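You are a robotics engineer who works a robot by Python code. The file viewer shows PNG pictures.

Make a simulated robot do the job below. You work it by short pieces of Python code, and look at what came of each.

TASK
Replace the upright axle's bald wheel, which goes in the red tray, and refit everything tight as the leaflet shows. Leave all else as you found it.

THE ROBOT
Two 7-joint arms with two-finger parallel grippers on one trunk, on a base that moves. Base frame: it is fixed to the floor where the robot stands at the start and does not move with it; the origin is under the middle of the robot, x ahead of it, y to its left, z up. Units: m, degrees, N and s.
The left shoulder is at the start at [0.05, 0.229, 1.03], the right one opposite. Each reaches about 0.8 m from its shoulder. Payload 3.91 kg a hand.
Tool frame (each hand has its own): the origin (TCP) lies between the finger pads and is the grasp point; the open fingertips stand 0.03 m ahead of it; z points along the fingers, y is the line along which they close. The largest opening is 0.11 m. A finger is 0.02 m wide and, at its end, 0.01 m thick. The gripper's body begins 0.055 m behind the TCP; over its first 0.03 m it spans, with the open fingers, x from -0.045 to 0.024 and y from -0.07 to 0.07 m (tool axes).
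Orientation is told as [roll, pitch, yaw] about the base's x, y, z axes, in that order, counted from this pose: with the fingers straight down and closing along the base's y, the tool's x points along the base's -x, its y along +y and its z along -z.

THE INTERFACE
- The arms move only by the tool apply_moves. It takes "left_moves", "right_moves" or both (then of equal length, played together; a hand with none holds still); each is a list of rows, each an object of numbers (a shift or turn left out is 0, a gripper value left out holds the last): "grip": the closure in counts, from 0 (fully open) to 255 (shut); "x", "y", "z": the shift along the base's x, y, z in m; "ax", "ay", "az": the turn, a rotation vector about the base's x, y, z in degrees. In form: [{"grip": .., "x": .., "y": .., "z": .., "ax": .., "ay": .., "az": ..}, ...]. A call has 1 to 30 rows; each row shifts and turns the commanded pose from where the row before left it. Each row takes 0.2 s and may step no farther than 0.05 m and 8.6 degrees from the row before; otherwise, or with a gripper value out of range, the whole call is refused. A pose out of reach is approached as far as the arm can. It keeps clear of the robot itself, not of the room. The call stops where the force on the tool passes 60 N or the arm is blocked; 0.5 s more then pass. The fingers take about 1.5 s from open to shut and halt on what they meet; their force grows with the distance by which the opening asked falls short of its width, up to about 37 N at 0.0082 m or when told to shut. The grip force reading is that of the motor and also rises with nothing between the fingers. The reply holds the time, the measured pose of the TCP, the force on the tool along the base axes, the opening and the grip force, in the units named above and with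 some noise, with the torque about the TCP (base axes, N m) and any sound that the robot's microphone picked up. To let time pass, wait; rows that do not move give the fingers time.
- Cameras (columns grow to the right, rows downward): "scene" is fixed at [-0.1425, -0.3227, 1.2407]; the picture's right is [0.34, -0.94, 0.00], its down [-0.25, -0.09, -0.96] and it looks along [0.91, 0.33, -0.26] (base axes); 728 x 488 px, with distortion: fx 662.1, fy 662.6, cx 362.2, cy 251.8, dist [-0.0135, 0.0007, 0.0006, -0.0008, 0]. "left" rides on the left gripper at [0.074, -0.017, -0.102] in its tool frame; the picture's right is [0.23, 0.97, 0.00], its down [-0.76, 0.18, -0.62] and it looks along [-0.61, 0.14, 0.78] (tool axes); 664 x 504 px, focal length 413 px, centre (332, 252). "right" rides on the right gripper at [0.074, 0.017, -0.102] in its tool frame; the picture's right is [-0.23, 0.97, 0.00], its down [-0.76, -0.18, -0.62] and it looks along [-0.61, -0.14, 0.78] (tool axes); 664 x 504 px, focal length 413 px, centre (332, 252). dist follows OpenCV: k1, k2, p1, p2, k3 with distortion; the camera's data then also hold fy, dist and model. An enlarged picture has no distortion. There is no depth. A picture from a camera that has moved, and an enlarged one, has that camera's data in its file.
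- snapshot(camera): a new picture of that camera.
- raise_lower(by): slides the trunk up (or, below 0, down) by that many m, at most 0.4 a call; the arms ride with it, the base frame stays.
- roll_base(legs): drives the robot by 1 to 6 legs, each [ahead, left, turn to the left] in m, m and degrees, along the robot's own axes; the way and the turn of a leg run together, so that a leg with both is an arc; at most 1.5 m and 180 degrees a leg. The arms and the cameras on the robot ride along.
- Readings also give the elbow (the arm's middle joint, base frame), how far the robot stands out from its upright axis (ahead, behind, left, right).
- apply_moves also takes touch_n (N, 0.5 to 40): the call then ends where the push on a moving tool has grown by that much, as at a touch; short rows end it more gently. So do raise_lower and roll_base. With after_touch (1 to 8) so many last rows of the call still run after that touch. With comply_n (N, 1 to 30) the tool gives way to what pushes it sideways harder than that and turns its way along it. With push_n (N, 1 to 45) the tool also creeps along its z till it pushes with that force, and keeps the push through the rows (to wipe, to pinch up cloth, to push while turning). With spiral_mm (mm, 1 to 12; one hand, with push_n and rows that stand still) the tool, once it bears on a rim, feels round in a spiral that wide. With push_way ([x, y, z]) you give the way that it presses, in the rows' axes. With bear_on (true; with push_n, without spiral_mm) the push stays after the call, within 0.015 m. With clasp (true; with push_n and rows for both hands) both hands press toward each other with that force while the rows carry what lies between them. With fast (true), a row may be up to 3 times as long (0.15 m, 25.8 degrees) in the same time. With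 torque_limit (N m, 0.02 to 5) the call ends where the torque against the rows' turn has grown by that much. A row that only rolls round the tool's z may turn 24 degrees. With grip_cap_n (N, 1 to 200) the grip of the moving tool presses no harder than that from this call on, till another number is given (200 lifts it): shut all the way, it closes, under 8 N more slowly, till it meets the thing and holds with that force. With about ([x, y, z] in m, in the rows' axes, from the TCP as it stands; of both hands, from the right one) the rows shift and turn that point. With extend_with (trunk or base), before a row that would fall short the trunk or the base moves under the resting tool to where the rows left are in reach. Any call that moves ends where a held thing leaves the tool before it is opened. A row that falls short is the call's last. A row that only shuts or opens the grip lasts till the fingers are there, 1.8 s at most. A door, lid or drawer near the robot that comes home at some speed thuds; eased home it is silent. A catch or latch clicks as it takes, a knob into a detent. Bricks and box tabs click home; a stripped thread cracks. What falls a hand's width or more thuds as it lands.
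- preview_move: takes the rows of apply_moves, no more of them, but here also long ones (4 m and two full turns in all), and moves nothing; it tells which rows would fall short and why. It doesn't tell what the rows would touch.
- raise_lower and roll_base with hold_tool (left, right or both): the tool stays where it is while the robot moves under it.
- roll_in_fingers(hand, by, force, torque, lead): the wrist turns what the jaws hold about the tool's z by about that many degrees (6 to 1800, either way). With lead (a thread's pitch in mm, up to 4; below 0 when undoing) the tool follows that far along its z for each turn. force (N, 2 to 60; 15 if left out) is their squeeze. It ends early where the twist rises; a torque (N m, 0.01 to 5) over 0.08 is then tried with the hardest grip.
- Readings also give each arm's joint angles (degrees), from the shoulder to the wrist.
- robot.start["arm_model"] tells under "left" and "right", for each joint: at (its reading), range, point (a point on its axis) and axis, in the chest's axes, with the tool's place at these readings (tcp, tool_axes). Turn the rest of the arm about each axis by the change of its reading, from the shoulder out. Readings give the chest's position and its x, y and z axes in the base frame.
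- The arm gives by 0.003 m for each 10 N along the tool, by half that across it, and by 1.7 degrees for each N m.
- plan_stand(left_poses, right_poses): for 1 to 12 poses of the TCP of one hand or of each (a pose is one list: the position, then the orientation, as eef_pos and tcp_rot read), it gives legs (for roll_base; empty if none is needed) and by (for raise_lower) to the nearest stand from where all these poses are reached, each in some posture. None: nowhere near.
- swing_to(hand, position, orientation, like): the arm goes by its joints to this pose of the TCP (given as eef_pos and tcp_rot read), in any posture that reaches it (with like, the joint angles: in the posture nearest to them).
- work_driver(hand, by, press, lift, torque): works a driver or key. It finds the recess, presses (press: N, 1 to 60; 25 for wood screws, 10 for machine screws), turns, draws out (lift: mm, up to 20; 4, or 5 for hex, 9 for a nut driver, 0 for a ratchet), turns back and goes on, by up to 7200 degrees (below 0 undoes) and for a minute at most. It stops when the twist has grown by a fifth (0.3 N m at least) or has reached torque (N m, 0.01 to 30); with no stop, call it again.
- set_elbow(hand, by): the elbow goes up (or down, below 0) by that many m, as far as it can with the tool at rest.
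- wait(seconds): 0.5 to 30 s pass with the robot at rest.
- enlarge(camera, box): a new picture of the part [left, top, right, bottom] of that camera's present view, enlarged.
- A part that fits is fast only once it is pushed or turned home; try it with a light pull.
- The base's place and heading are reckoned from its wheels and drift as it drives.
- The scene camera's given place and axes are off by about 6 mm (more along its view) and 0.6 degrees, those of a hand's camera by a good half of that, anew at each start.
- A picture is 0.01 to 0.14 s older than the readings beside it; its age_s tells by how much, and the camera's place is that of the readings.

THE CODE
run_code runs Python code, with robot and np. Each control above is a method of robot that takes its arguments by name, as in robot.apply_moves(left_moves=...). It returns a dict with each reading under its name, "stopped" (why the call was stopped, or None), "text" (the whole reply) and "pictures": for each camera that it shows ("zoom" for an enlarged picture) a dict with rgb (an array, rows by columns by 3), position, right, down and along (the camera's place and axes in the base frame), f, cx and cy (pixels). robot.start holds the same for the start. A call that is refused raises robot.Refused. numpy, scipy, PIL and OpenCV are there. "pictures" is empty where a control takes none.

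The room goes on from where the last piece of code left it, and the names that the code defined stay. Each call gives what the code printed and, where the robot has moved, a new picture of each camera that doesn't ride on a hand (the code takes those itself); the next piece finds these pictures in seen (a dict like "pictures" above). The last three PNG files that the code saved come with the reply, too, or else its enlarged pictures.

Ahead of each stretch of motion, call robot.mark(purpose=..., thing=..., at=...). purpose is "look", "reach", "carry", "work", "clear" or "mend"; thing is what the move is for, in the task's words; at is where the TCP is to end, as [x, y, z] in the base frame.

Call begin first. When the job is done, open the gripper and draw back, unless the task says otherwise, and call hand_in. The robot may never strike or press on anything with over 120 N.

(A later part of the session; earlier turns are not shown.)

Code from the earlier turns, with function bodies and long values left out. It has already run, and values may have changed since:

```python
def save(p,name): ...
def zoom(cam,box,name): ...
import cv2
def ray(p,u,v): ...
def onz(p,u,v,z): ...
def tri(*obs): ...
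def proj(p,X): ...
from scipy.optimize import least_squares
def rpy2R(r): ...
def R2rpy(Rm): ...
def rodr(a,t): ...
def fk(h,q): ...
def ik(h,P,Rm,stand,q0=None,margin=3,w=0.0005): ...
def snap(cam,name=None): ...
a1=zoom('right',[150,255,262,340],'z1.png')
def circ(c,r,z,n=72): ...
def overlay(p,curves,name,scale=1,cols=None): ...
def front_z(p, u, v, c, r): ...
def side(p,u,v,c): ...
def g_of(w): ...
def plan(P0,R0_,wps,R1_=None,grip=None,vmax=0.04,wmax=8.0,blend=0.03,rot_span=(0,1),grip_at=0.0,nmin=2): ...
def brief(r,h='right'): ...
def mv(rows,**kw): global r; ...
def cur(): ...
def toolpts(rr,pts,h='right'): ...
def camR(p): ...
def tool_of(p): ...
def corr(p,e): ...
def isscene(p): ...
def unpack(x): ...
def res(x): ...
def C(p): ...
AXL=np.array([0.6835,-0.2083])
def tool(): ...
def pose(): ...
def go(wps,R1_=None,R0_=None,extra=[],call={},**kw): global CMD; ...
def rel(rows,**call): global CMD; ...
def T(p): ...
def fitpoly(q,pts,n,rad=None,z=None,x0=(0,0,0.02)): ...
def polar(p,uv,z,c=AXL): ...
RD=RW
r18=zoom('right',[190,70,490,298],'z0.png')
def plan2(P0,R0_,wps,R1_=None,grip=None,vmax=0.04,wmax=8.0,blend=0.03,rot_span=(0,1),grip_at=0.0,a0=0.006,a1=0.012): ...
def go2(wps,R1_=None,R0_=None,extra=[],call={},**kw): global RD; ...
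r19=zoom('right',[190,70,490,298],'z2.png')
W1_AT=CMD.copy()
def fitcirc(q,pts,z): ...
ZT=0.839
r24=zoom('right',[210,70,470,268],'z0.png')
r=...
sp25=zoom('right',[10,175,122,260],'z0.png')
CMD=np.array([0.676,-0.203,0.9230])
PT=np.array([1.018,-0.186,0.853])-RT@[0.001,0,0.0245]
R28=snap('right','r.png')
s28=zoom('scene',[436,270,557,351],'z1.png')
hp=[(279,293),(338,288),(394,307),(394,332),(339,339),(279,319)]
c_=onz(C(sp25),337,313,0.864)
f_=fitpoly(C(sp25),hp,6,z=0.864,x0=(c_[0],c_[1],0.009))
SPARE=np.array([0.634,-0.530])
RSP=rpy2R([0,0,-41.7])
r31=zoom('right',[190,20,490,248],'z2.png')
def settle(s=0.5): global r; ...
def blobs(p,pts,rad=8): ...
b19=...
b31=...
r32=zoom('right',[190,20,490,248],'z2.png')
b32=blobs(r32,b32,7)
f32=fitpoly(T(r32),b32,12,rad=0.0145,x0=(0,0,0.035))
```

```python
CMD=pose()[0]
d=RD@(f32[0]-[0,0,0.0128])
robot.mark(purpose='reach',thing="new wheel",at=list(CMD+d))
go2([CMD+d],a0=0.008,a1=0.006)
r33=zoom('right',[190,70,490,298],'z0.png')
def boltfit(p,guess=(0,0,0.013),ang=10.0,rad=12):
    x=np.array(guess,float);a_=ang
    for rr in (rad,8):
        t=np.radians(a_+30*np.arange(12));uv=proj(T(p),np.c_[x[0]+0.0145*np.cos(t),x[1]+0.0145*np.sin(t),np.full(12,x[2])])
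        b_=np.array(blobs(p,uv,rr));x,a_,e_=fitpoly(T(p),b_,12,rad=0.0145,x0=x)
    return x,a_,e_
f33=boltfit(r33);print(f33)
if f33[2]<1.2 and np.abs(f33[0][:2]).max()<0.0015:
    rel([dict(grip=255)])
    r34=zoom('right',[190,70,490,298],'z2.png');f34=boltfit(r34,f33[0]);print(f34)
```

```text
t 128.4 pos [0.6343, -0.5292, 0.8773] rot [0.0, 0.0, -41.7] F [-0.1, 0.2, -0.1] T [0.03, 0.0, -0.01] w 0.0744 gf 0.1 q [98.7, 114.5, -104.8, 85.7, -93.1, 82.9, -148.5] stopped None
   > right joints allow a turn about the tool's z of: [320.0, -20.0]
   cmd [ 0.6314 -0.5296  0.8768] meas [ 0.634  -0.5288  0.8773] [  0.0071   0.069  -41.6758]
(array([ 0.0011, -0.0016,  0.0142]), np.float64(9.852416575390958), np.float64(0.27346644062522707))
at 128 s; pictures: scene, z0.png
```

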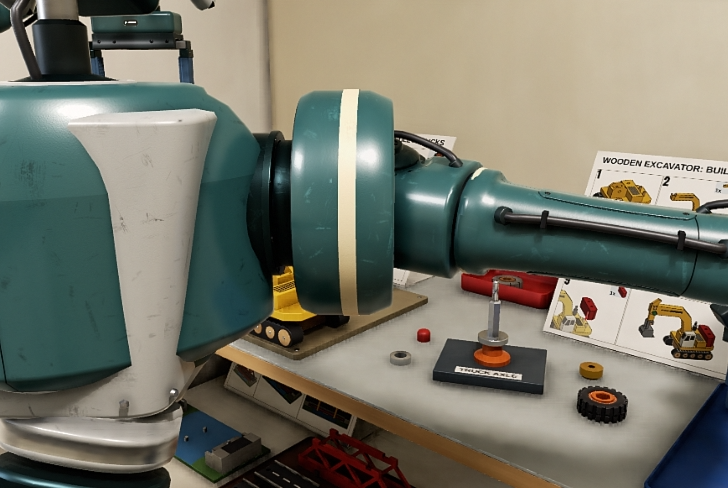

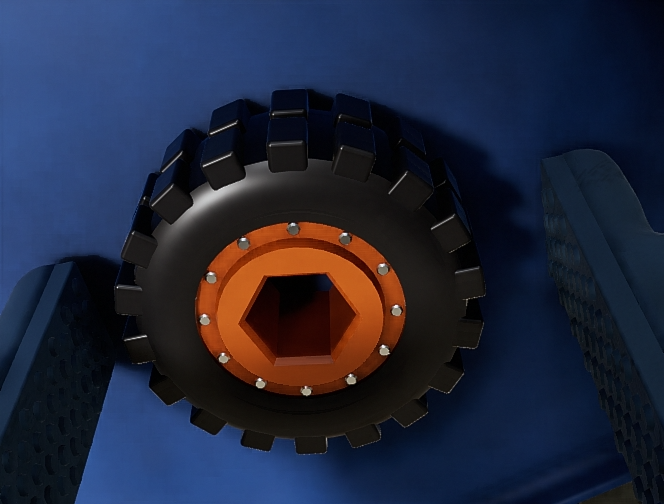

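```python
CMD=np.array([0.6340,-0.5292,0.8778])
d=RD@(f33[0]-[0,0,0.013])
rel([dict(x=float(d[0]),y=float(d[1]),z=float(d[2])),dict(grip=255)])
r34=zoom('right',[190,70,490,298],'z0.png');f34=boltfit(r34);print(f34)
assert r['right_grip_width']>0.05 and r['right_gripper_force']>15
# the upper wheel sat on the shaft with tool angle 10.3 at yaw -16.9
b18=blobs(r18,b19);print(fitpoly(T(r18),[b for i,b in enumerate(b18) if i!=6],12,rad=0.0145,x0=(0,0,0.012)))
yaw=2.8-30+f34[1];print(yaw)
RW=rpy2R([0,0,yaw]);off=RW@[f34[0][0],f34[0][1],0]
robot.mark(purpose='carry',thing="new wheel",at=[*AXL,0.9245])
AX2=np.array([0.6833,-0.2086])
go2([[*CMD[:2],0.99],[*(AX2-off[:2]),1.06],[*(AX2-off[:2]),1.010]],RW,blend=[0.08,0.035],rot_span=(0.15,0.85),a0=0.012,a1=0.007,extra=[dict()])
print(r['right_elbow'])
r35=zoom('right',[190,20,490,298],'z2.png')
s35=zoom('scene',[436,245,557,326],'z1.png')
print(boltfit(r35))
```

```text
t 129.6 pos [0.6312, -0.5298, 0.8764] rot [0.0, -0.1, -41.7] F [0.3, -0.4, 0.5] T [0.0, 0.0, -0.01] w 0.0542 gf 36.9 q [98.5, 114.7, -104.9, 85.8, -93.1, 82.5, -148.6] stopped None
   > right joints allow a turn about the tool's z of: [320.0, -20.0]
   cmd [ 0.6321 -0.5297  0.8766] meas [ 0.6319 -0.5294  0.8764] [ -0.0169  -0.1047 -41.6917]
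(array([0.0003, 0.0002, 0.0127]), np.float64(9.829435686596826), np.float64(0.30763017536239656))
(array([0.0002, 0.0002, 0.0129]), np.float64(10.316893258306047), np.float64(0.4578579461512285))
-17.37056431340317
t 133.3 pos [0.6849, -0.2106, 1.0108] rot [-0.3, 0.2, -17.6] F [0.3, -0.2, 0.4] T [0.01, 0.03, 0.03] w 0.0542 gf 36.4 q [85.9, 86.5, -71.8, 120.2, -83.0, 102.6, -110.1] stopped None
   > right joints allow a turn about the tool's z of: [280.0, -60.0]
   cmd [ 0.6836 -0.2089  1.01  ] meas [ 0.6841 -0.2106  1.011 ] [ -0.2492   0.2267 -17.5535]
[0.4885, -0.4314, 1.1341]
(array([0.0004, 0.0002, 0.0127]), np.float64(9.892104527594602), np.float64(0.3405529891183644))
at 133 s; pictures: scene, z0.png, z2.png, z1.png
```

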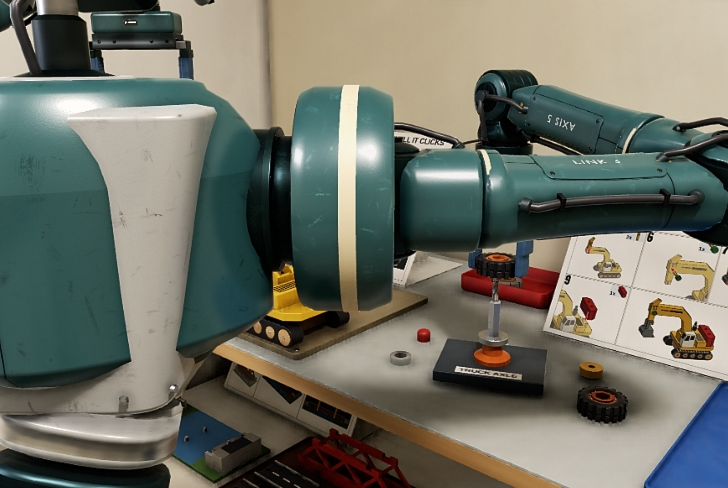

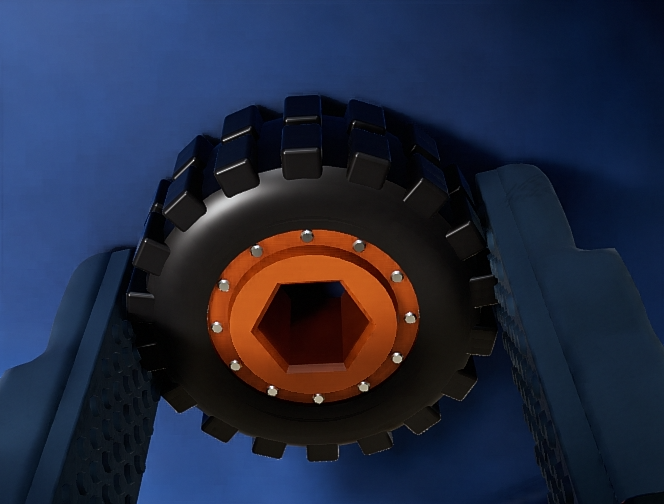

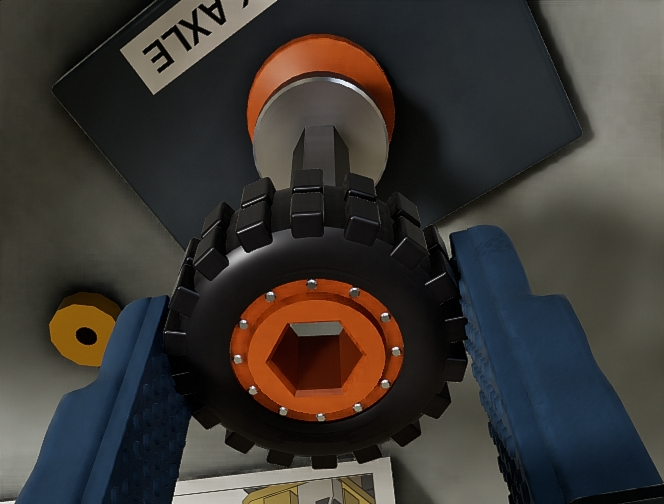

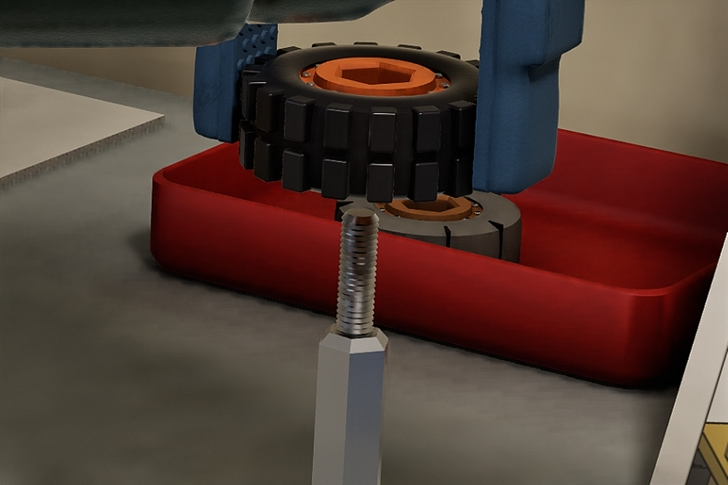

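```python
go2([[*CMD[:2],0.977]],a0=0.006,a1=0.005,vmax=0.012)
r36=zoom('right',[190,70,490,298],'z2.png')
s36=zoom('scene',[436,260,557,341],'z1.png')
print(boltfit(r36))
```

```text
t 134.6 pos [0.6841, -0.2113, 0.9779] rot [-0.3, 0.1, -17.6] F [0.2, 0.5, 0.6] T [-0.05, 0.01, 0.0] w 0.0542 gf 36.5 q [82.0, 87.7, -74.3, 121.3, -86.3, 97.0, -110.8] stopped None
   > right joints allow a turn about the tool's z of: [280.0, -60.0]
   cmd [ 0.6836 -0.2089  0.977 ] meas [ 0.6843 -0.2114  0.9784] [ -0.2919   0.1068 -17.5773]
(array([0.0003, 0.0002, 0.0128]), np.float64(9.84460139838069), np.float64(0.3027762395727254))
at 135 s; pictures: scene, z2.png, z1.png
```

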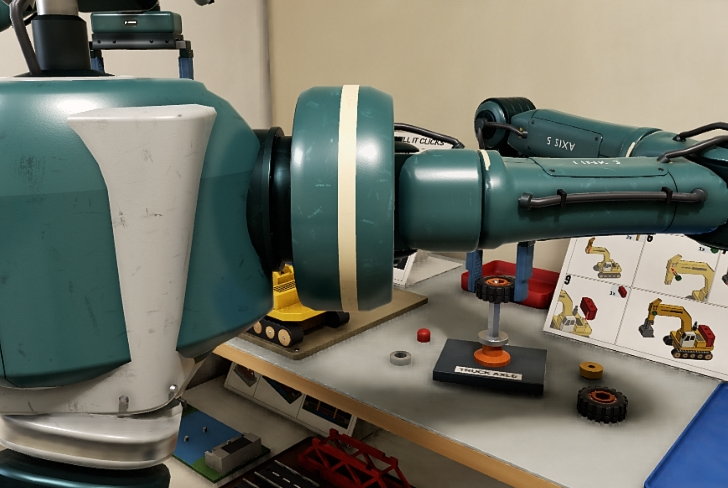

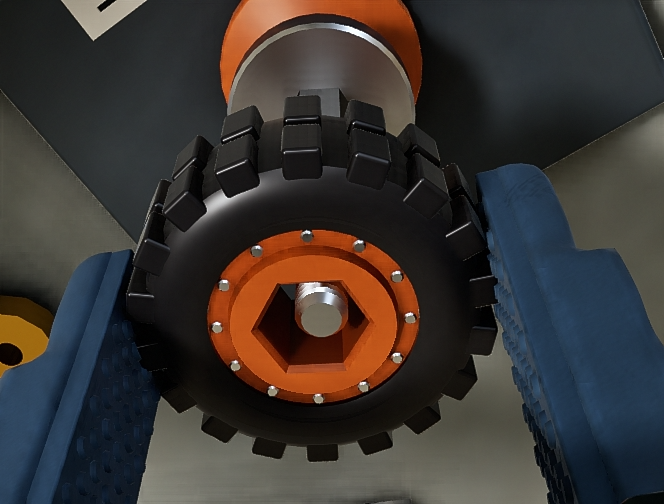

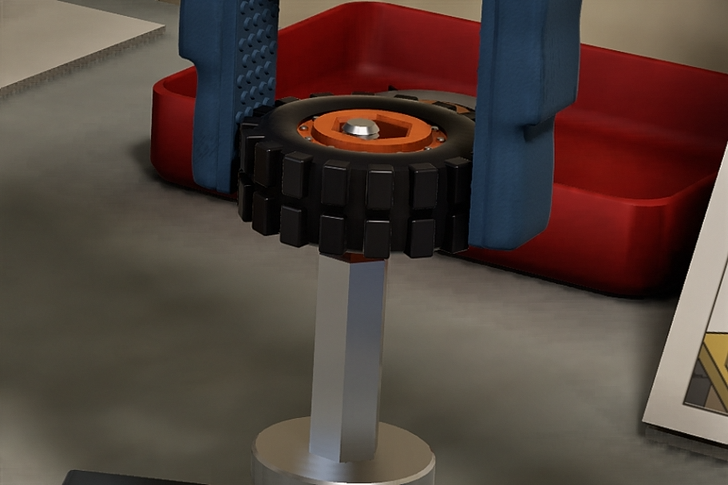

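```python
tip=onz(T(r36),322,320,0.0113);hub=np.array([0.0003,0.0002,0.0113]);d=RD@(tip-hub);print(tip,d)
print(tri((C(r36),322,320),(C(s36),360,123))[0]-tri((C(r36),313.5,326),(C(s36),372,125))[0])
robot.mark(purpose='carry',thing="new wheel",at=[*AXL,0.9245])
rel([dict(x=float(d[0]),y=float(d[1]),z=-0.002,ax=0.25,ay=-0.1,az=0.15)]+[dict(z=-0.002)]*6,touch_n=6)
r37=zoom('right',[190,70,490,298],'z2.png')
s37=zoom('scene',[436,260,557,341],'z1.png')
print(boltfit(r37))
```

```text
[0.0013 0.0018 0.0113] [-0.0005  0.0018 -0.    ]
[-0.0008  0.0022  0.0006]
t 136.4 pos [0.6837, -0.2088, 0.9696] rot [0.3, 0.2, -17.1] F [-2.8, -0.7, -1.3] T [-0.06, 0.09, 0.01] w 0.0542 gf 36.3 q [80.8, 88.0, -74.9, 121.7, -86.8, 95.0, -111.2] stopped stopped in row 7 (right hand): the force on the tool changed by as much as was asked; the commanded pose now lies on the row's line, as far along as the tool got
   > right joints allow a turn about the tool's z of: [280.0, -60.0]
   > stopped in row 7 (right hand): the force on the tool changed by as much as was asked; the commanded pose now lies on the row's line, as far along as the tool got
   cmd [ 0.6831 -0.207   0.963 ] meas [ 0.6832 -0.2093  0.9699] [  0.3085   0.1977 -17.0945]
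(array([0.0004, 0.0002, 0.0127]), np.float64(9.841491991377604), np.float64(0.4053527414310557))
at 136 s; pictures: scene, z2.png, z1.png
```

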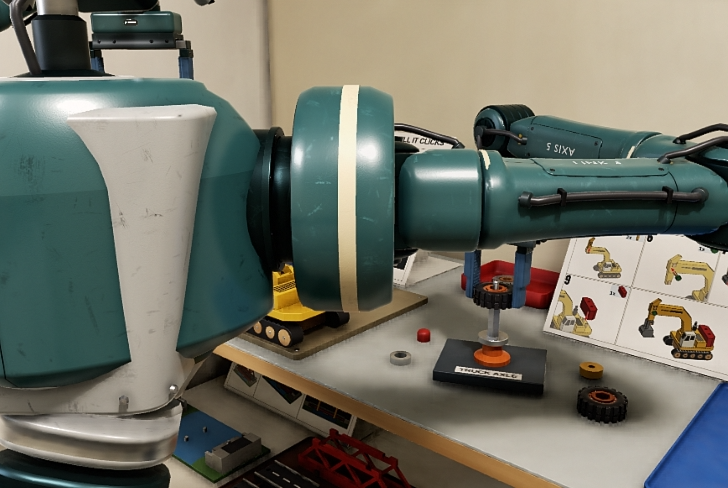

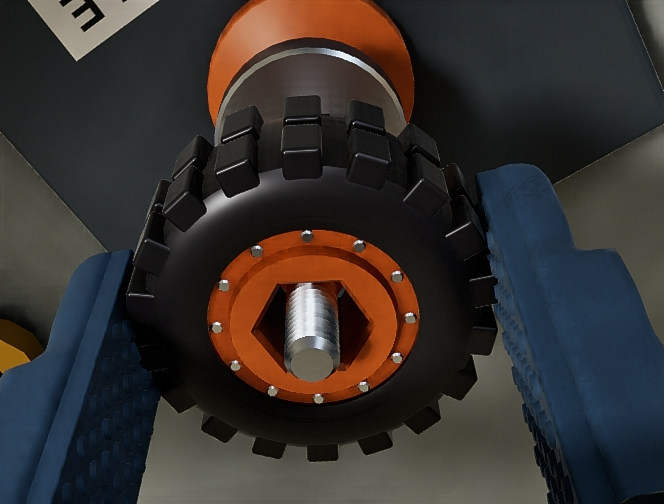

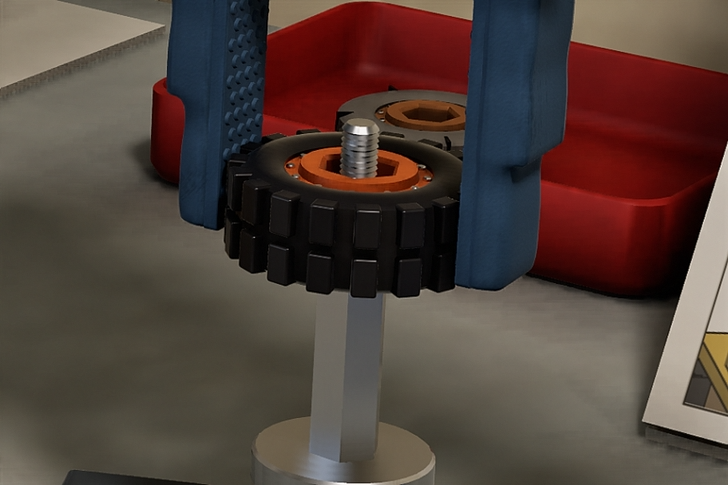

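```python
rel([dict(x=-0.0005,y=-0.0002,z=-0.001)]+[dict(z=-0.002)]*2+[dict(z=-0.003)]+[dict(z=-0.005)]*6+[dict(z=-0.003)]+[dict(z=-0.0015)]*7,touch_n=8)
r38=zoom('right',[190,70,490,298],'z2.png')
s38=zoom('scene',[436,270,557,351],'z1.png')
```

```text
t 140.5 pos [0.6824, -0.209, 0.924] rot [0.5, -0.1, -17.2] F [0.7, 0.3, 0.7] T [0.01, -0.01, -0.01] w 0.0542 gf 36.6 q [75.2, 88.5, -78.3, 122.3, -91.8, 87.2, -111.3] stopped stopped in row 18 (right hand): the force on the tool changed by as much as was asked; the commanded pose now lies on the row's line, as far along as the tool got
   > right joints allow a turn about the tool's z of: [280.0, -60.0]
   > stopped in row 18 (right hand): the force on the tool changed by as much as was asked; the commanded pose now lies on the row's line, as far along as the tool got
   cmd [ 0.6827 -0.2095  0.9184] meas [ 0.6822 -0.2088  0.9243] [  0.4835  -0.0342 -17.1139]
at 140 s; pictures: scene, z2.png, z1.png
```

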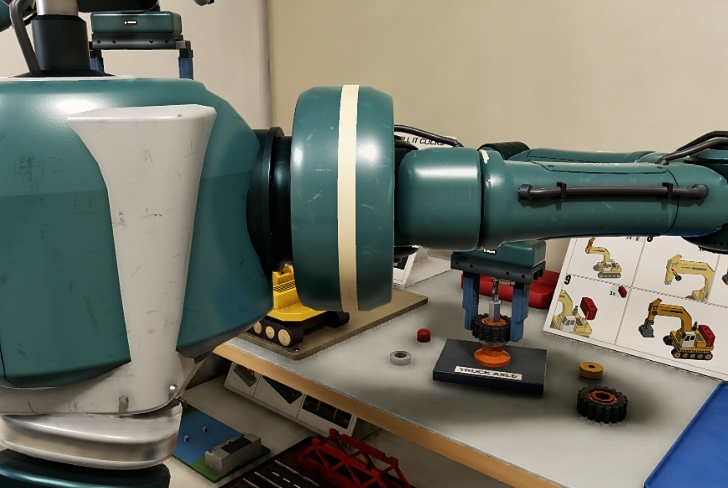

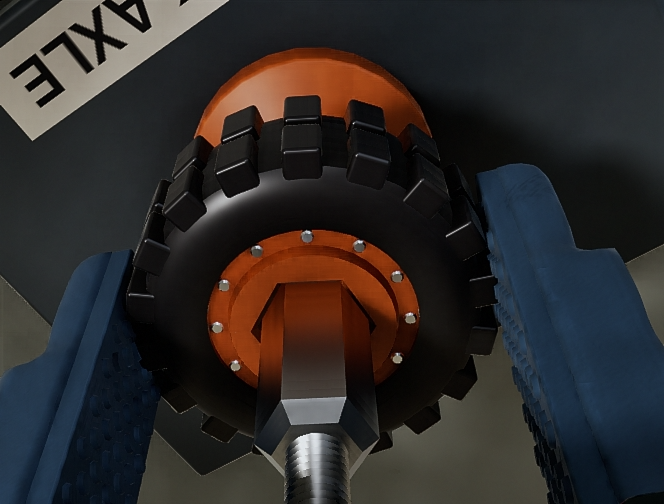

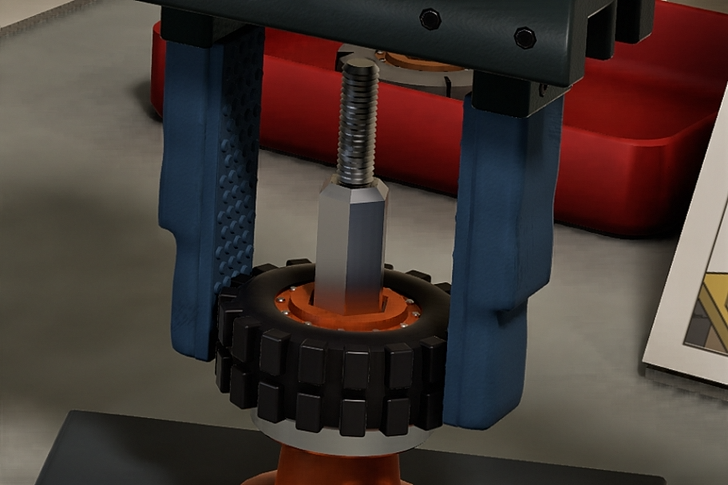

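```python
robot.mark(purpose='clear',thing="new wheel",at=[*AXL,0.9245])
rel([dict(grip=g_of(0.072))])
def edgefit(p,q,c,z,rad,angs,span=0.002):
    """refine a circle's outline by the strongest radial edge"""
    im=cv2.GaussianBlur(np.asarray(p['rgb']).astype('float32'),(0,0),1.0);pts=[]
    for t in np.radians(angs):
        rs=rad+np.linspace(-span,span,61);uv=proj(q,np.c_[c[0]+rs*np.cos(t),c[1]+rs*np.sin(t),np.full(61,z)]).astype('float32')
        v=cv2.remap(im,uv[None,:,0],uv[None,:,1],cv2.INTER_LINEAR)[0];g=np.linalg.norm(np.gradient(v,axis=0),axis=1);pts.append(uv[g.argmax()])
    return pts
spp=[(195,312),(415,312),(305,217),(305,409)]
fs=fitcirc(C(r24),spp,ZT+0.008);print(fs,fitcirc(T(r24),spp,0.0235))
SPW=fs[0][:2]
RS=rpy2R([0,0,-5])
robot.mark(purpose='reach',thing="spacer",at=[*SPW,0.8708])
go2([[*CMD[:2],1.04],[*SPW,1.02],[*SPW,0.890]],RS,R0_=rpy2R([0.35,0,-17.2]),blend=[0.033,0.06],rot_span=(0.25,0.85),grip=g_of(0.046),grip_at=0.35,a0=0.012,a1=0.007)
print(r['right_elbow'])
r39=zoom('right',[210,50,470,248],'z2.png')
s39=zoom('scene',[436,270,557,351],'z1.png')
```

```text
t 141.1 pos [0.6823, -0.2091, 0.924] rot [0.5, -0.1, -17.2] F [0.1, -0.3, -0.1] T [0.05, -0.02, 0.01] w 0.0724 gf 0.1 q [75.2, 88.5, -78.3, 122.3, -91.8, 87.2, -111.3] stopped None
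   > right joints allow a turn about the tool's z of: [280.0, -60.0]
   cmd [ 0.6822 -0.2088  0.9243] meas [ 0.6821 -0.2089  0.9242] [  0.4756  -0.0284 -17.1142]
(array([ 0.6732, -0.0842,  0.015 ]), np.float64(3.9663499793011234e-05)) (array([ 0.0018, -0.0002,  0.0151]), np.float64(3.705804955307876e-05))
t 143.9 pos [0.6734, -0.0833, 0.889] rot [-0.2, 0.3, -4.9] F [1.1, 0.0, -0.1] T [0.0, 0.02, 0.02] w 0.0463 gf 0.1 q [71.2, 65.9, -78.9, 123.0, -99.5, 89.2, -100.7] stopped None
   > right joints allow a turn about the tool's z of: [270.0, -70.0]
   cmd [ 0.6732 -0.0842  0.89  ] meas [ 0.6737 -0.0833  0.8892] [-0.1764  0.3136 -4.9307]
[0.5729, -0.3666, 1.0884]
at 144 s; pictures: scene, z2.png, z1.png
```

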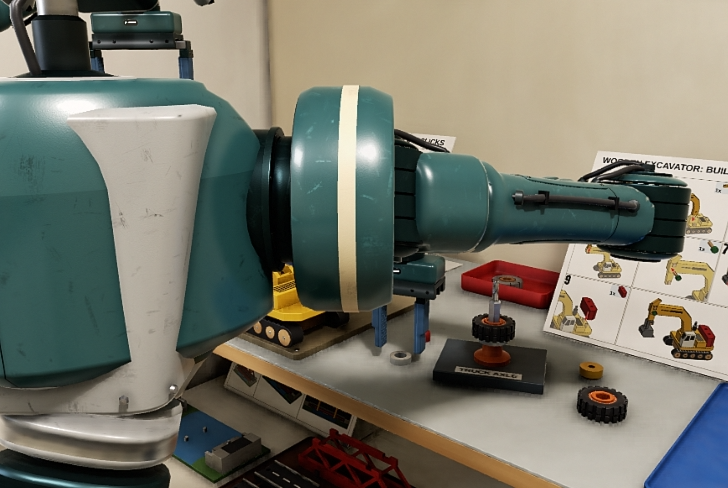

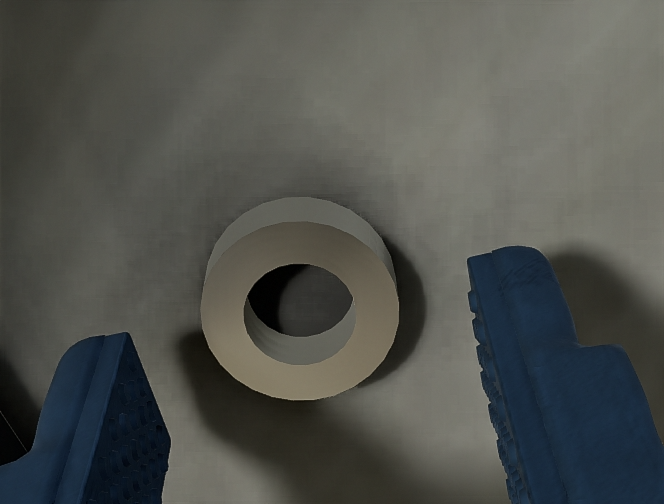

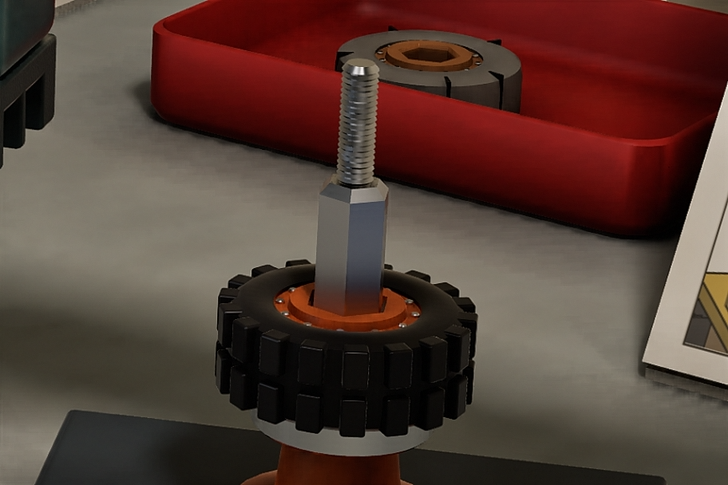

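```python
def circ3(p,c,z,rad,angs=np.arange(0,360,15),span=0.0015):
    """circle of known radius, normal along the tool's z, in tool coordinates"""
    q=T(p);x=np.array([c[0],c[1],z])
    for sp_ in (span,0.0007):
        pts=edgefit(p,q,x[:2],x[2],rad,angs,sp_)
        s=least_squares(lambda x:np.array([np.linalg.norm(onz(q,u,v,x[2])[:2]-x[:2])-rad for u,v in pts])/0.0001,x,x_scale=0.001,loss='soft_l1');x=s.x
    return x,np.median(np.abs(s.fun))*0.0001
g=fitcirc(T(r39),[(201,311),(399,311),(300,221),(300,400)],0.042);print(g)
f39=circ3(r39,g[0][:2],0.042,0.015);print(f39, circ3(r24,(0.0018,0),0.0235,0.015))
d=RD@(f39[0]-[0,0,0.0237]);print(d)
go2([CMD+[d[0]*0.7,d[1]*0.7,max(d[2],-0.0186)]],a0=0.007,a1=0.005)
r40=zoom('right',[210,70,470,268],'z0.png')
f40=circ3(r40,(0,0),0.0237,0.015);print(f40)
if np.abs(f40[0]-[0,0,0.0237]).max()<0.0016:
    rel([dict(grip=255)])
    r41=zoom('right',[210,70,470,268],'z2.png');f41=circ3(r41,(f40[0][0],0),f40[0][2],0.015);print(f41)
```

```text
(array([ 0.0005, -0.0013,  0.015 ]), np.float64(3.0484265319205836e-05))
(array([ 0.0009, -0.0013,  0.0413]), np.float64(2.57010446699079e-05)) (array([0.0024, 0.    , 0.0224]), np.float64(3.83328309679189e-05))
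[-0.001  -0.0012 -0.0176]
t 145.0 pos [0.6732, -0.0847, 0.8718] rot [-0.2, 0.2, -4.9] F [0.2, -0.6, -0.3] T [-0.01, 0.01, 0.01] w 0.0463 gf 0.0 q [69.0, 65.9, -80.0, 122.6, -101.9, 87.0, -100.9] stopped None
   > right joints allow a turn about the tool's z of: [270.0, -70.0]
   cmd [ 0.6725 -0.085   0.8724] meas [ 0.6728 -0.0848  0.872 ] [-0.1807  0.1839 -4.9197]
(array([-0.0004,  0.0003,  0.0235]), np.float64(3.3949429575561886e-05))
t 145.8 pos [0.6731, -0.0847, 0.8718] rot [-0.2, 0.2, -4.9] F [0.2, 0.5, 0.0] T [0.0, -0.02, 0.0] w 0.0284 gf 36.6 q [69.0, 65.9, -80.0, 122.7, -101.9, 87.0, -100.9] stopped None
   > right joints allow a turn about the tool's z of: [270.0, -70.0]
   cmd [ 0.6725 -0.085   0.8724] meas [ 0.6727 -0.0848  0.872 ] [-0.1798  0.1768 -4.9231]
(array([-0.0007, -0.0001,  0.0239]), np.float64(8.544555768352953e-05))
at 146 s; pictures: scene, z0.png, z2.png
```

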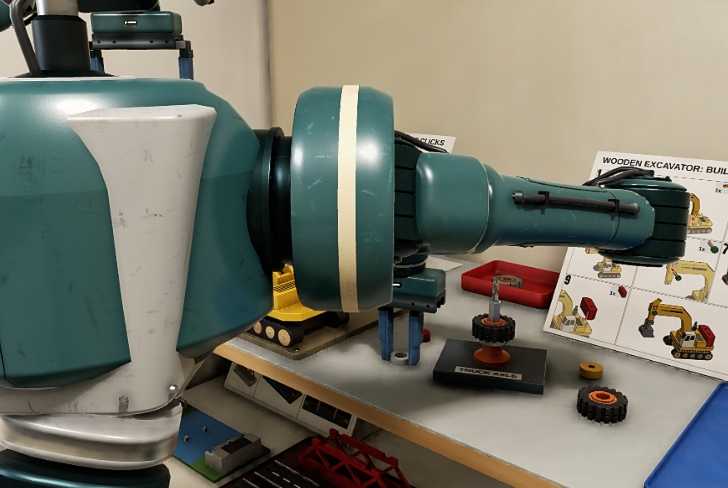

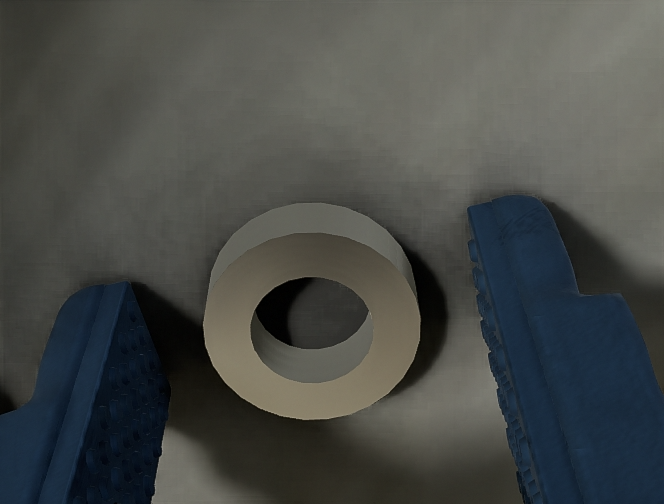

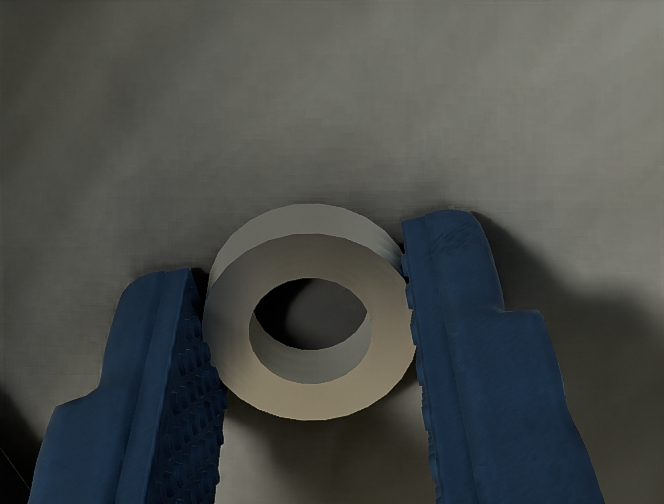

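```python
AX2=np.array([0.6828,-0.2086])
off=RD@[-0.0005,0,0]
robot.mark(purpose='carry',thing="spacer",at=[*AXL,0.9445])
go2([[*CMD[:2],1.01],[*(AX2-off[:2]),1.05],[*(AX2-off[:2]),1.007]],blend=[0.06,0.03],a0=0.012,a1=0.007)
err=(pose()[0]-CMD)[:2]
assert np.linalg.norm(err)<0.0035
go2([[*CMD[:2],0.986]],a0=0.006,a1=0.005)
r42=zoom('right',[210,70,470,268],'z2.png')
s42=zoom('scene',[436,260,557,341],'z1.png')
```

```text
t 148.7 pos [0.6818, -0.2085, 1.0054] rot [-0.1, 0.2, -4.9] F [0.1, 0.1, 0.1] T [-0.01, -0.01, 0.0] w 0.0285 gf 37.0 q [81.9, 86.6, -68.2, 121.0, -83.2, 102.2, -122.2] stopped None
   > right joints allow a turn about the tool's z of: [290.0, -50.0]
   cmd [ 0.6823 -0.2086  1.007 ] meas [ 0.6815 -0.2084  1.0063] [-0.1494  0.2151 -4.9036]
t 150.0 pos [0.6831, -0.2081, 0.9867] rot [-0.1, 0.2, -4.9] F [0.2, 0.0, 0.0] T [0.01, -0.01, -0.03] w 0.0285 gf 37.4 q [79.3, 87.2, -69.9, 121.4, -85.4, 98.5, -122.8] stopped None
   > right joints allow a turn about the tool's z of: [290.0, -50.0]
   cmd [ 0.6823 -0.2086  0.986 ] meas [ 0.6835 -0.2082  0.986 ] [-0.1359  0.1928 -4.8581]
at 150 s; pictures: scene, z2.png, z1.png
```

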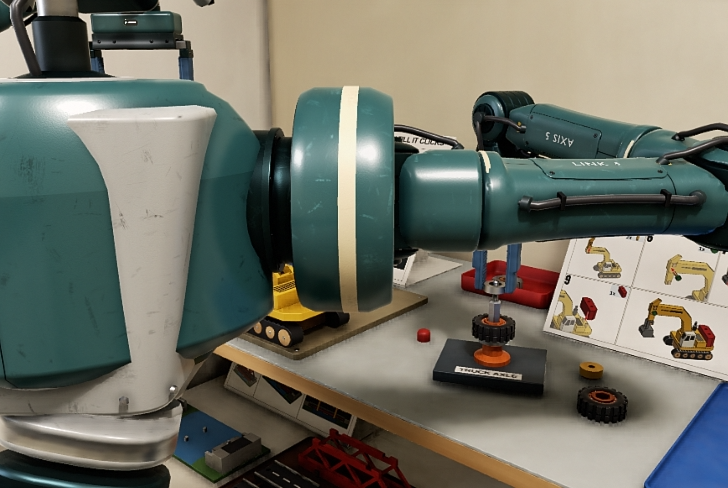

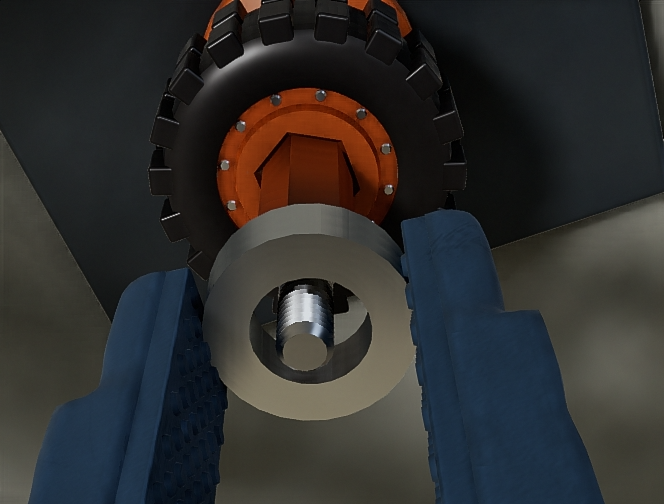

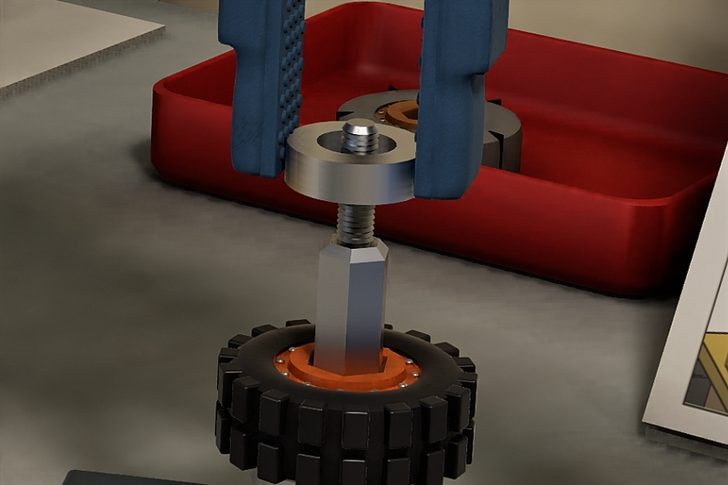

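```python
A_=tri((C(r42),305,352),(C(s42),360,123))[0];B_=tri((C(r42),310.5,332),(C(s42),356,142))[0];d=A_-B_;print(A_,B_,d)
robot.mark(purpose='carry',thing="spacer",at=[*AXL,0.9445])
rel([dict(x=float(d[0]),y=float(d[1]),z=-0.004),dict(z=-0.005),dict(z=-0.004)]+[dict(z=-0.003)]*2+[dict(z=-0.005)]*3+[dict(z=-0.003)]+[dict(z=-0.0015)]*8,touch_n=8)
r43=zoom('right',[210,70,470,268],'z2.png')
s43=zoom('scene',[436,270,557,351],'z1.png')
```

```text
[ 0.6838 -0.2086  0.9669] [ 0.6837 -0.2079  0.9625] [ 0.0001 -0.0007  0.0044]
t 153.7 pos [0.6834, -0.2096, 0.9444] rot [-0.1, 0.2, -4.9] F [0.7, 0.2, 1.5] T [-0.01, -0.02, -0.01] w 0.0285 gf 36.8 q [74.2, 88.1, -73.1, 122.1, -89.7, 91.5, -123.3] stopped stopped in row 16 (right hand): the force on the tool changed by as much as was asked; the commanded pose now lies on the row's line, as far along as the tool got
   > right joints allow a turn about the tool's z of: [290.0, -40.0]
   > stopped in row 16 (right hand): the force on the tool changed by as much as was asked; the commanded pose now lies on the row's line, as far along as the tool got
   cmd [ 0.6824 -0.2093  0.937 ] meas [ 0.683  -0.2099  0.945 ] [-0.1414  0.2002 -4.8623]
at 154 s; pictures: scene, z2.png, z1.png
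```

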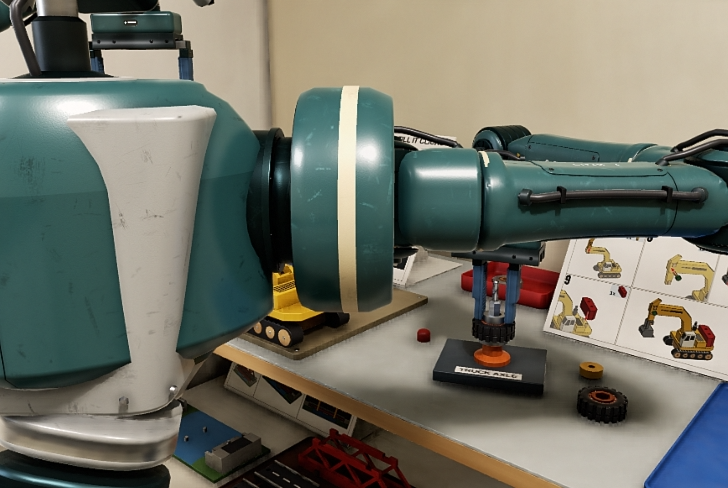

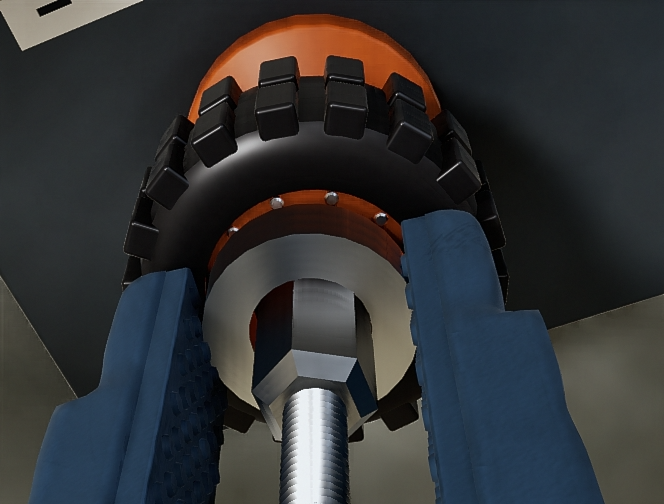

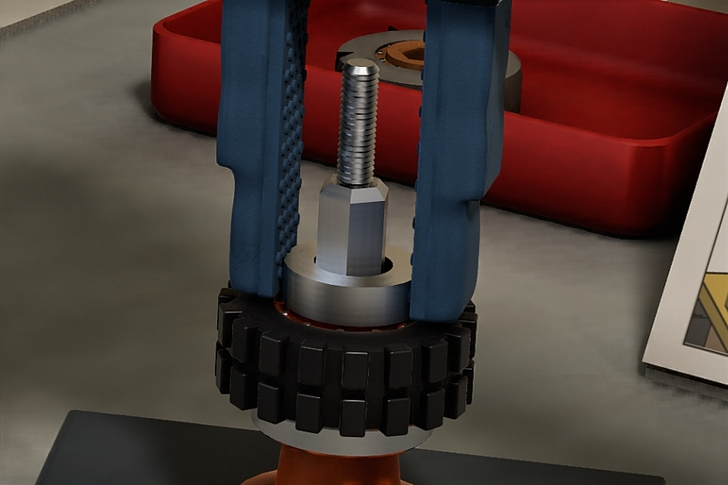

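```python
robot.mark(purpose='clear',thing="spacer",at=[*AXL,0.9445])
rel([dict(grip=g_of(0.046))])
CMD=np.array([0.6826,-0.2094,0.9447])
RW=rpy2R([0,0,-16.9])
robot.mark(purpose='reach',thing="upper wheel",at=list(W1_AT))
go2([[*CMD[:2],1.04],[*W1_AT[:2],1.02],[*W1_AT[:2],0.884]],RW,R0_=rpy2R([-0.1,0.15,-4.9]),blend=[0.033,0.06],rot_span=(0.25,0.85),grip=g_of(0.074),grip_at=0.2,a0=0.012,a1=0.007)
r44=zoom('right',[190,50,490,278],'z2.png')
f44=boltfit(r44,(0,0,0.024),rad=16);print(f44)
s44=zoom('scene',[436,270,557,351],'z1.png')
```

```text
t 154.2 pos [0.6853, -0.21, 0.9447] rot [-0.1, 0.2, -4.9] F [-0.1, -0.2, -1.0] T [0.01, 0.01, 0.0] w 0.0464 gf 0.1 q [74.2, 87.9, -73.0, 121.9, -89.8, 91.5, -123.4] stopped None
   > right joints allow a turn about the tool's z of: [290.0, -40.0]
   cmd [ 0.683  -0.2099  0.945 ] meas [ 0.6847 -0.21    0.9444] [-0.1368  0.2005 -4.9197]
t 157.2 pos [0.6162, -0.3506, 0.8839] rot [-0.1, 0.0, -16.8] F [0.1, 0.3, 0.2] T [0.0, 0.0, 0.0] w 0.0744 gf 0.1 q [75.9, 114.1, -92.0, 121.6, -92.9, 74.3, -137.6] stopped None
   > right joints allow a turn about the tool's z of: [310.0, -30.0]
   cmd [ 0.6156 -0.3494  0.884 ] meas [ 0.6172 -0.3495  0.8842] [ -0.0649   0.0341 -16.7408]
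(array([ 0.0022, -0.0003,  0.024 ]), np.float64(10.34182586782667), np.float64(0.36039768138625106))
at 157 s; pictures: scene, z2.png, z1.png
```

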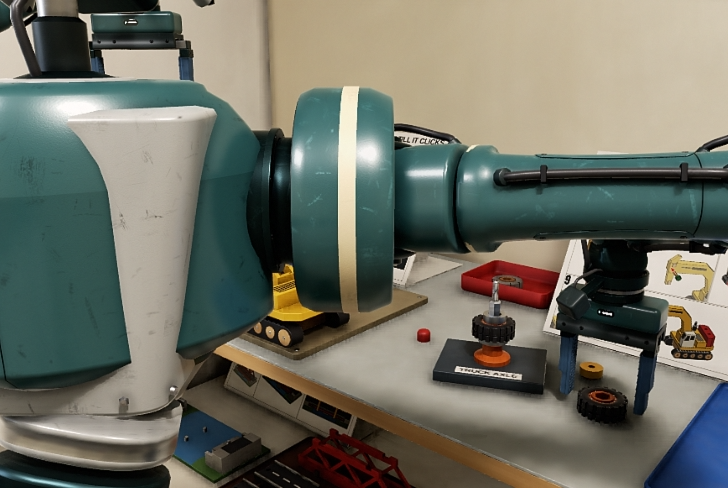

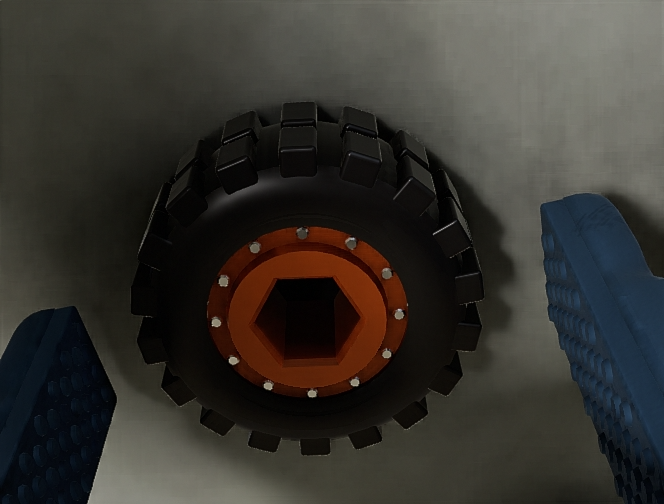

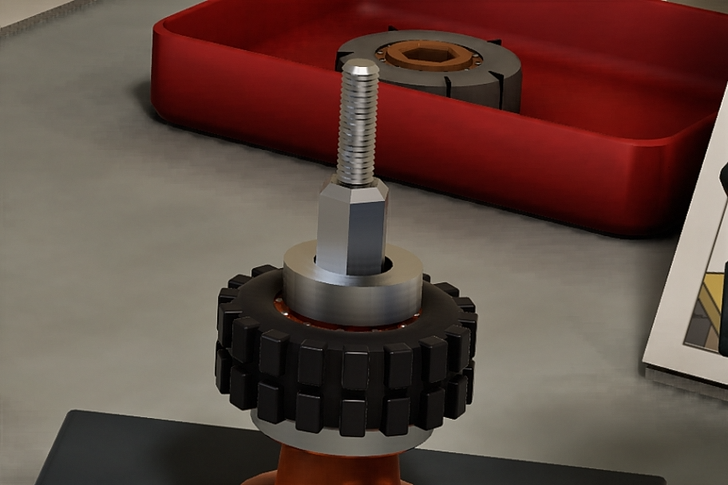

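```python
d=RD@(f44[0]-[0,0,0.013]);print(d)
go2([CMD+[d[0]*0.8,d[1]*0.8,d[2]]],a0=0.007,a1=0.005,extra=[dict(grip=255)])
r45=zoom('right',[190,70,490,298],'z0.png');f45=boltfit(r45);print(f45)
assert r['right_grip_width']>0.05 and r['right_gripper_force']>15 and f45[2]<1
yaw=3.1-30+f45[1];print(yaw)
RW=rpy2R([0,0,yaw]);off=RW@[f45[0][0],f45[0][1],0]
AX2=np.array([0.6829,-0.2086])
robot.mark(purpose='carry',thing="upper wheel",at=[*AXL,0.9545])
go2([[*CMD[:2],1.01],[*(AX2-off[:2]),1.055],[*(AX2-off[:2]),1.010]],RW,R0_=rpy2R([-0.05,0,-16.8]),blend=[0.06,0.03],a0=0.012,a1=0.007)
err=(pose()[0]-CMD)[:2]
assert np.linalg.norm(err)<0.0032
go2([[*CMD[:2],0.978]],a0=0.006,a1=0.005,vmax=0.012)
r46=zoom('right',[190,70,490,298],'z2.png')
s46=zoom('scene',[436,260,557,341],'z1.png')
print(boltfit(r46))
```

```text
[-0.0022  0.0003 -0.011 ]
t 159.2 pos [0.6133, -0.3494, 0.8723] rot [-0.2, 0.0, -16.8] F [-0.3, 0.0, 0.5] T [0.0, 0.02, 0.02] w 0.0543 gf 37.2 q [74.9, 113.8, -93.6, 121.8, -94.1, 72.0, -136.9] stopped None
   > right joints allow a turn about the tool's z of: [310.0, -30.0]
   cmd [ 0.6139 -0.3491  0.873 ] meas [ 0.6141 -0.3487  0.8725] [ -0.1351  -0.0447 -16.7246]
(array([-0.0008,  0.0002,  0.0125]), np.float64(10.429817708922391), np.float64(0.5874835876365236))
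-16.470182291077606
t 162.1 pos [0.6834, -0.2076, 1.0086] rot [-0.1, 0.0, -16.8] F [-0.1, 1.2, -0.2] T [-0.04, -0.01, -0.01] w 0.0543 gf 36.7 q [76.4, 86.3, -62.5, 120.8, -83.5, 102.5, -110.3] stopped None
   > right joints allow a turn about the tool's z of: [280.0, -60.0]
   cmd [ 0.6821 -0.2086  1.01  ] meas [ 0.6835 -0.2074  1.0086] [ -0.078   -0.005  -16.8689]
t 163.3 pos [0.6822, -0.2089, 0.9761] rot [-0.2, 0.0, -16.8] F [-0.4, 0.2, -0.3] T [0.02, 0.0, -0.01] w 0.0543 gf 36.6 q [72.5, 87.8, -65.1, 122.0, -86.7, 96.6, -111.1] stopped None
   > right joints allow a turn about the tool's z of: [280.0, -60.0]
   cmd [ 0.6821 -0.2086  0.978 ] meas [ 0.6824 -0.2092  0.9762] [ -0.1172  -0.0085 -16.7409]
(array([-0.0008,  0.0002,  0.0128]), np.float64(10.468512278968815), np.float64(0.329050497322716))
at 163 s; pictures: scene, z0.png, z2.png, z1.png
```

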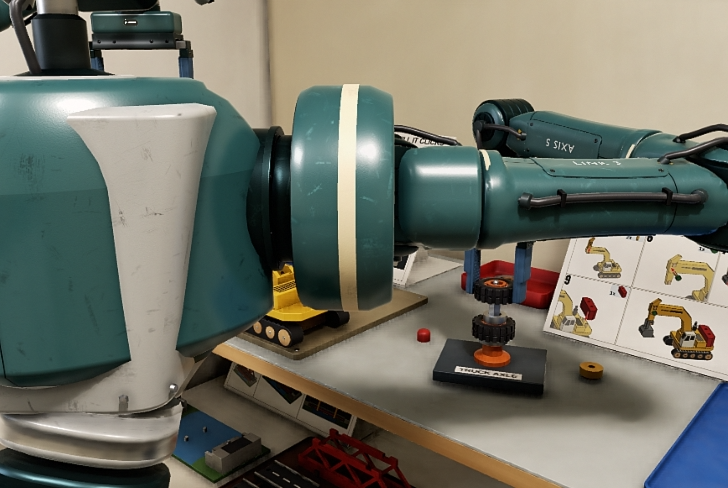

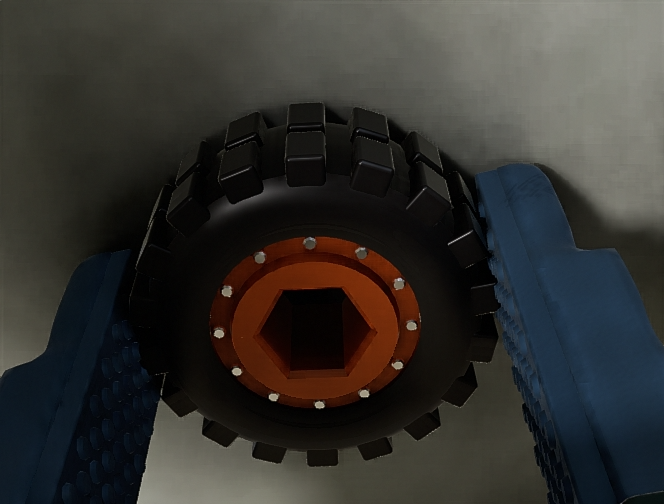

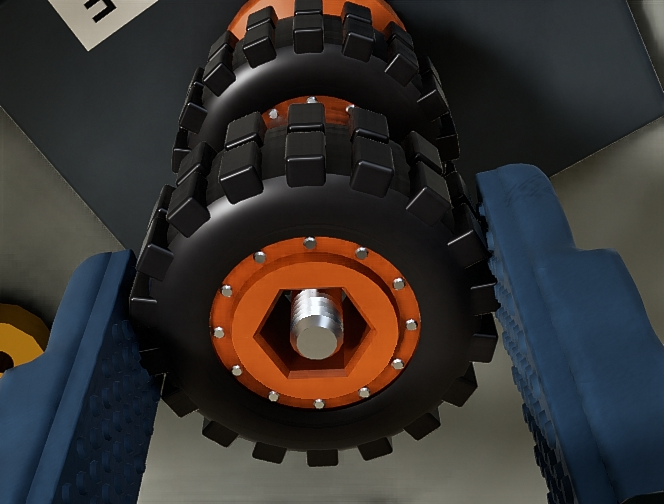

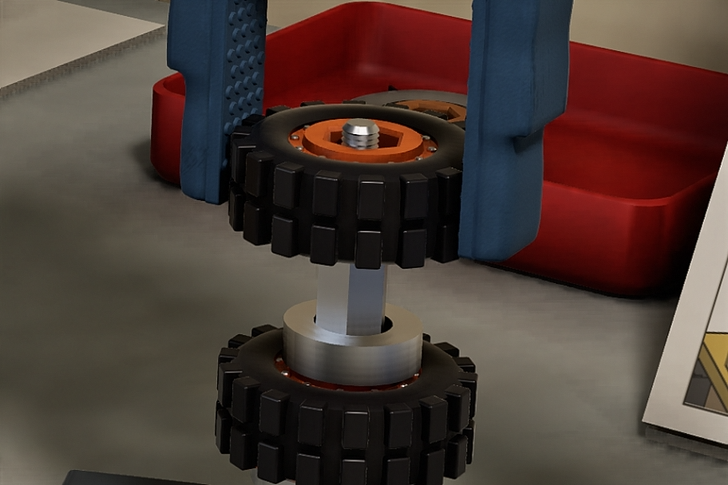

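```python
A_=tri((C(r46),317,343),(C(s46),360,123))[0];B_=tri((C(r46),316,332.5),(C(s46),363.5,136.5))[0];d=A_-B_;print(A_,B_,d)
assert np.abs(d[:2]).max()<0.002
robot.mark(purpose='carry',thing="upper wheel",at=[*AXL,0.9545])
rel([dict(x=float(d[0]),y=float(d[1]),z=-0.002,az=0.3,ax=0.1)]+[dict(z=-0.002)]*3+[dict(z=-0.0035)]*3+[dict(z=-0.0015)]*8,touch_n=10)
r47=zoom('right',[190,70,490,298],'z2.png')
s47=zoom('scene',[436,260,557,341],'z1.png')
```

```text
[ 0.6835 -0.2088  0.9672] [ 0.684  -0.2094  0.9639] [-0.0004  0.0006  0.0033]
t 166.6 pos [0.6802, -0.2088, 0.9545] rot [-0.1, 0.0, -16.3] F [-0.5, -0.2, 1.0] T [-0.01, 0.02, 0.01] w 0.0543 gf 37.0 q [69.7, 88.1, -66.7, 122.4, -89.0, 92.9, -111.6] stopped stopped in row 14 (right hand): the force on the tool changed by as much as was asked; the commanded pose now lies on the row's line, as far along as the tool got
   > right joints allow a turn about the tool's z of: [280.0, -60.0]
   > stopped in row 14 (right hand): the force on the tool changed by as much as was asked; the commanded pose now lies on the row's line, as far along as the tool got
   cmd [ 0.6817 -0.208   0.9475] meas [ 0.6811 -0.209   0.9545] [ -0.0865   0.0051 -16.275 ]
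at 167 s; pictures: scene, z2.png, z1.png
```

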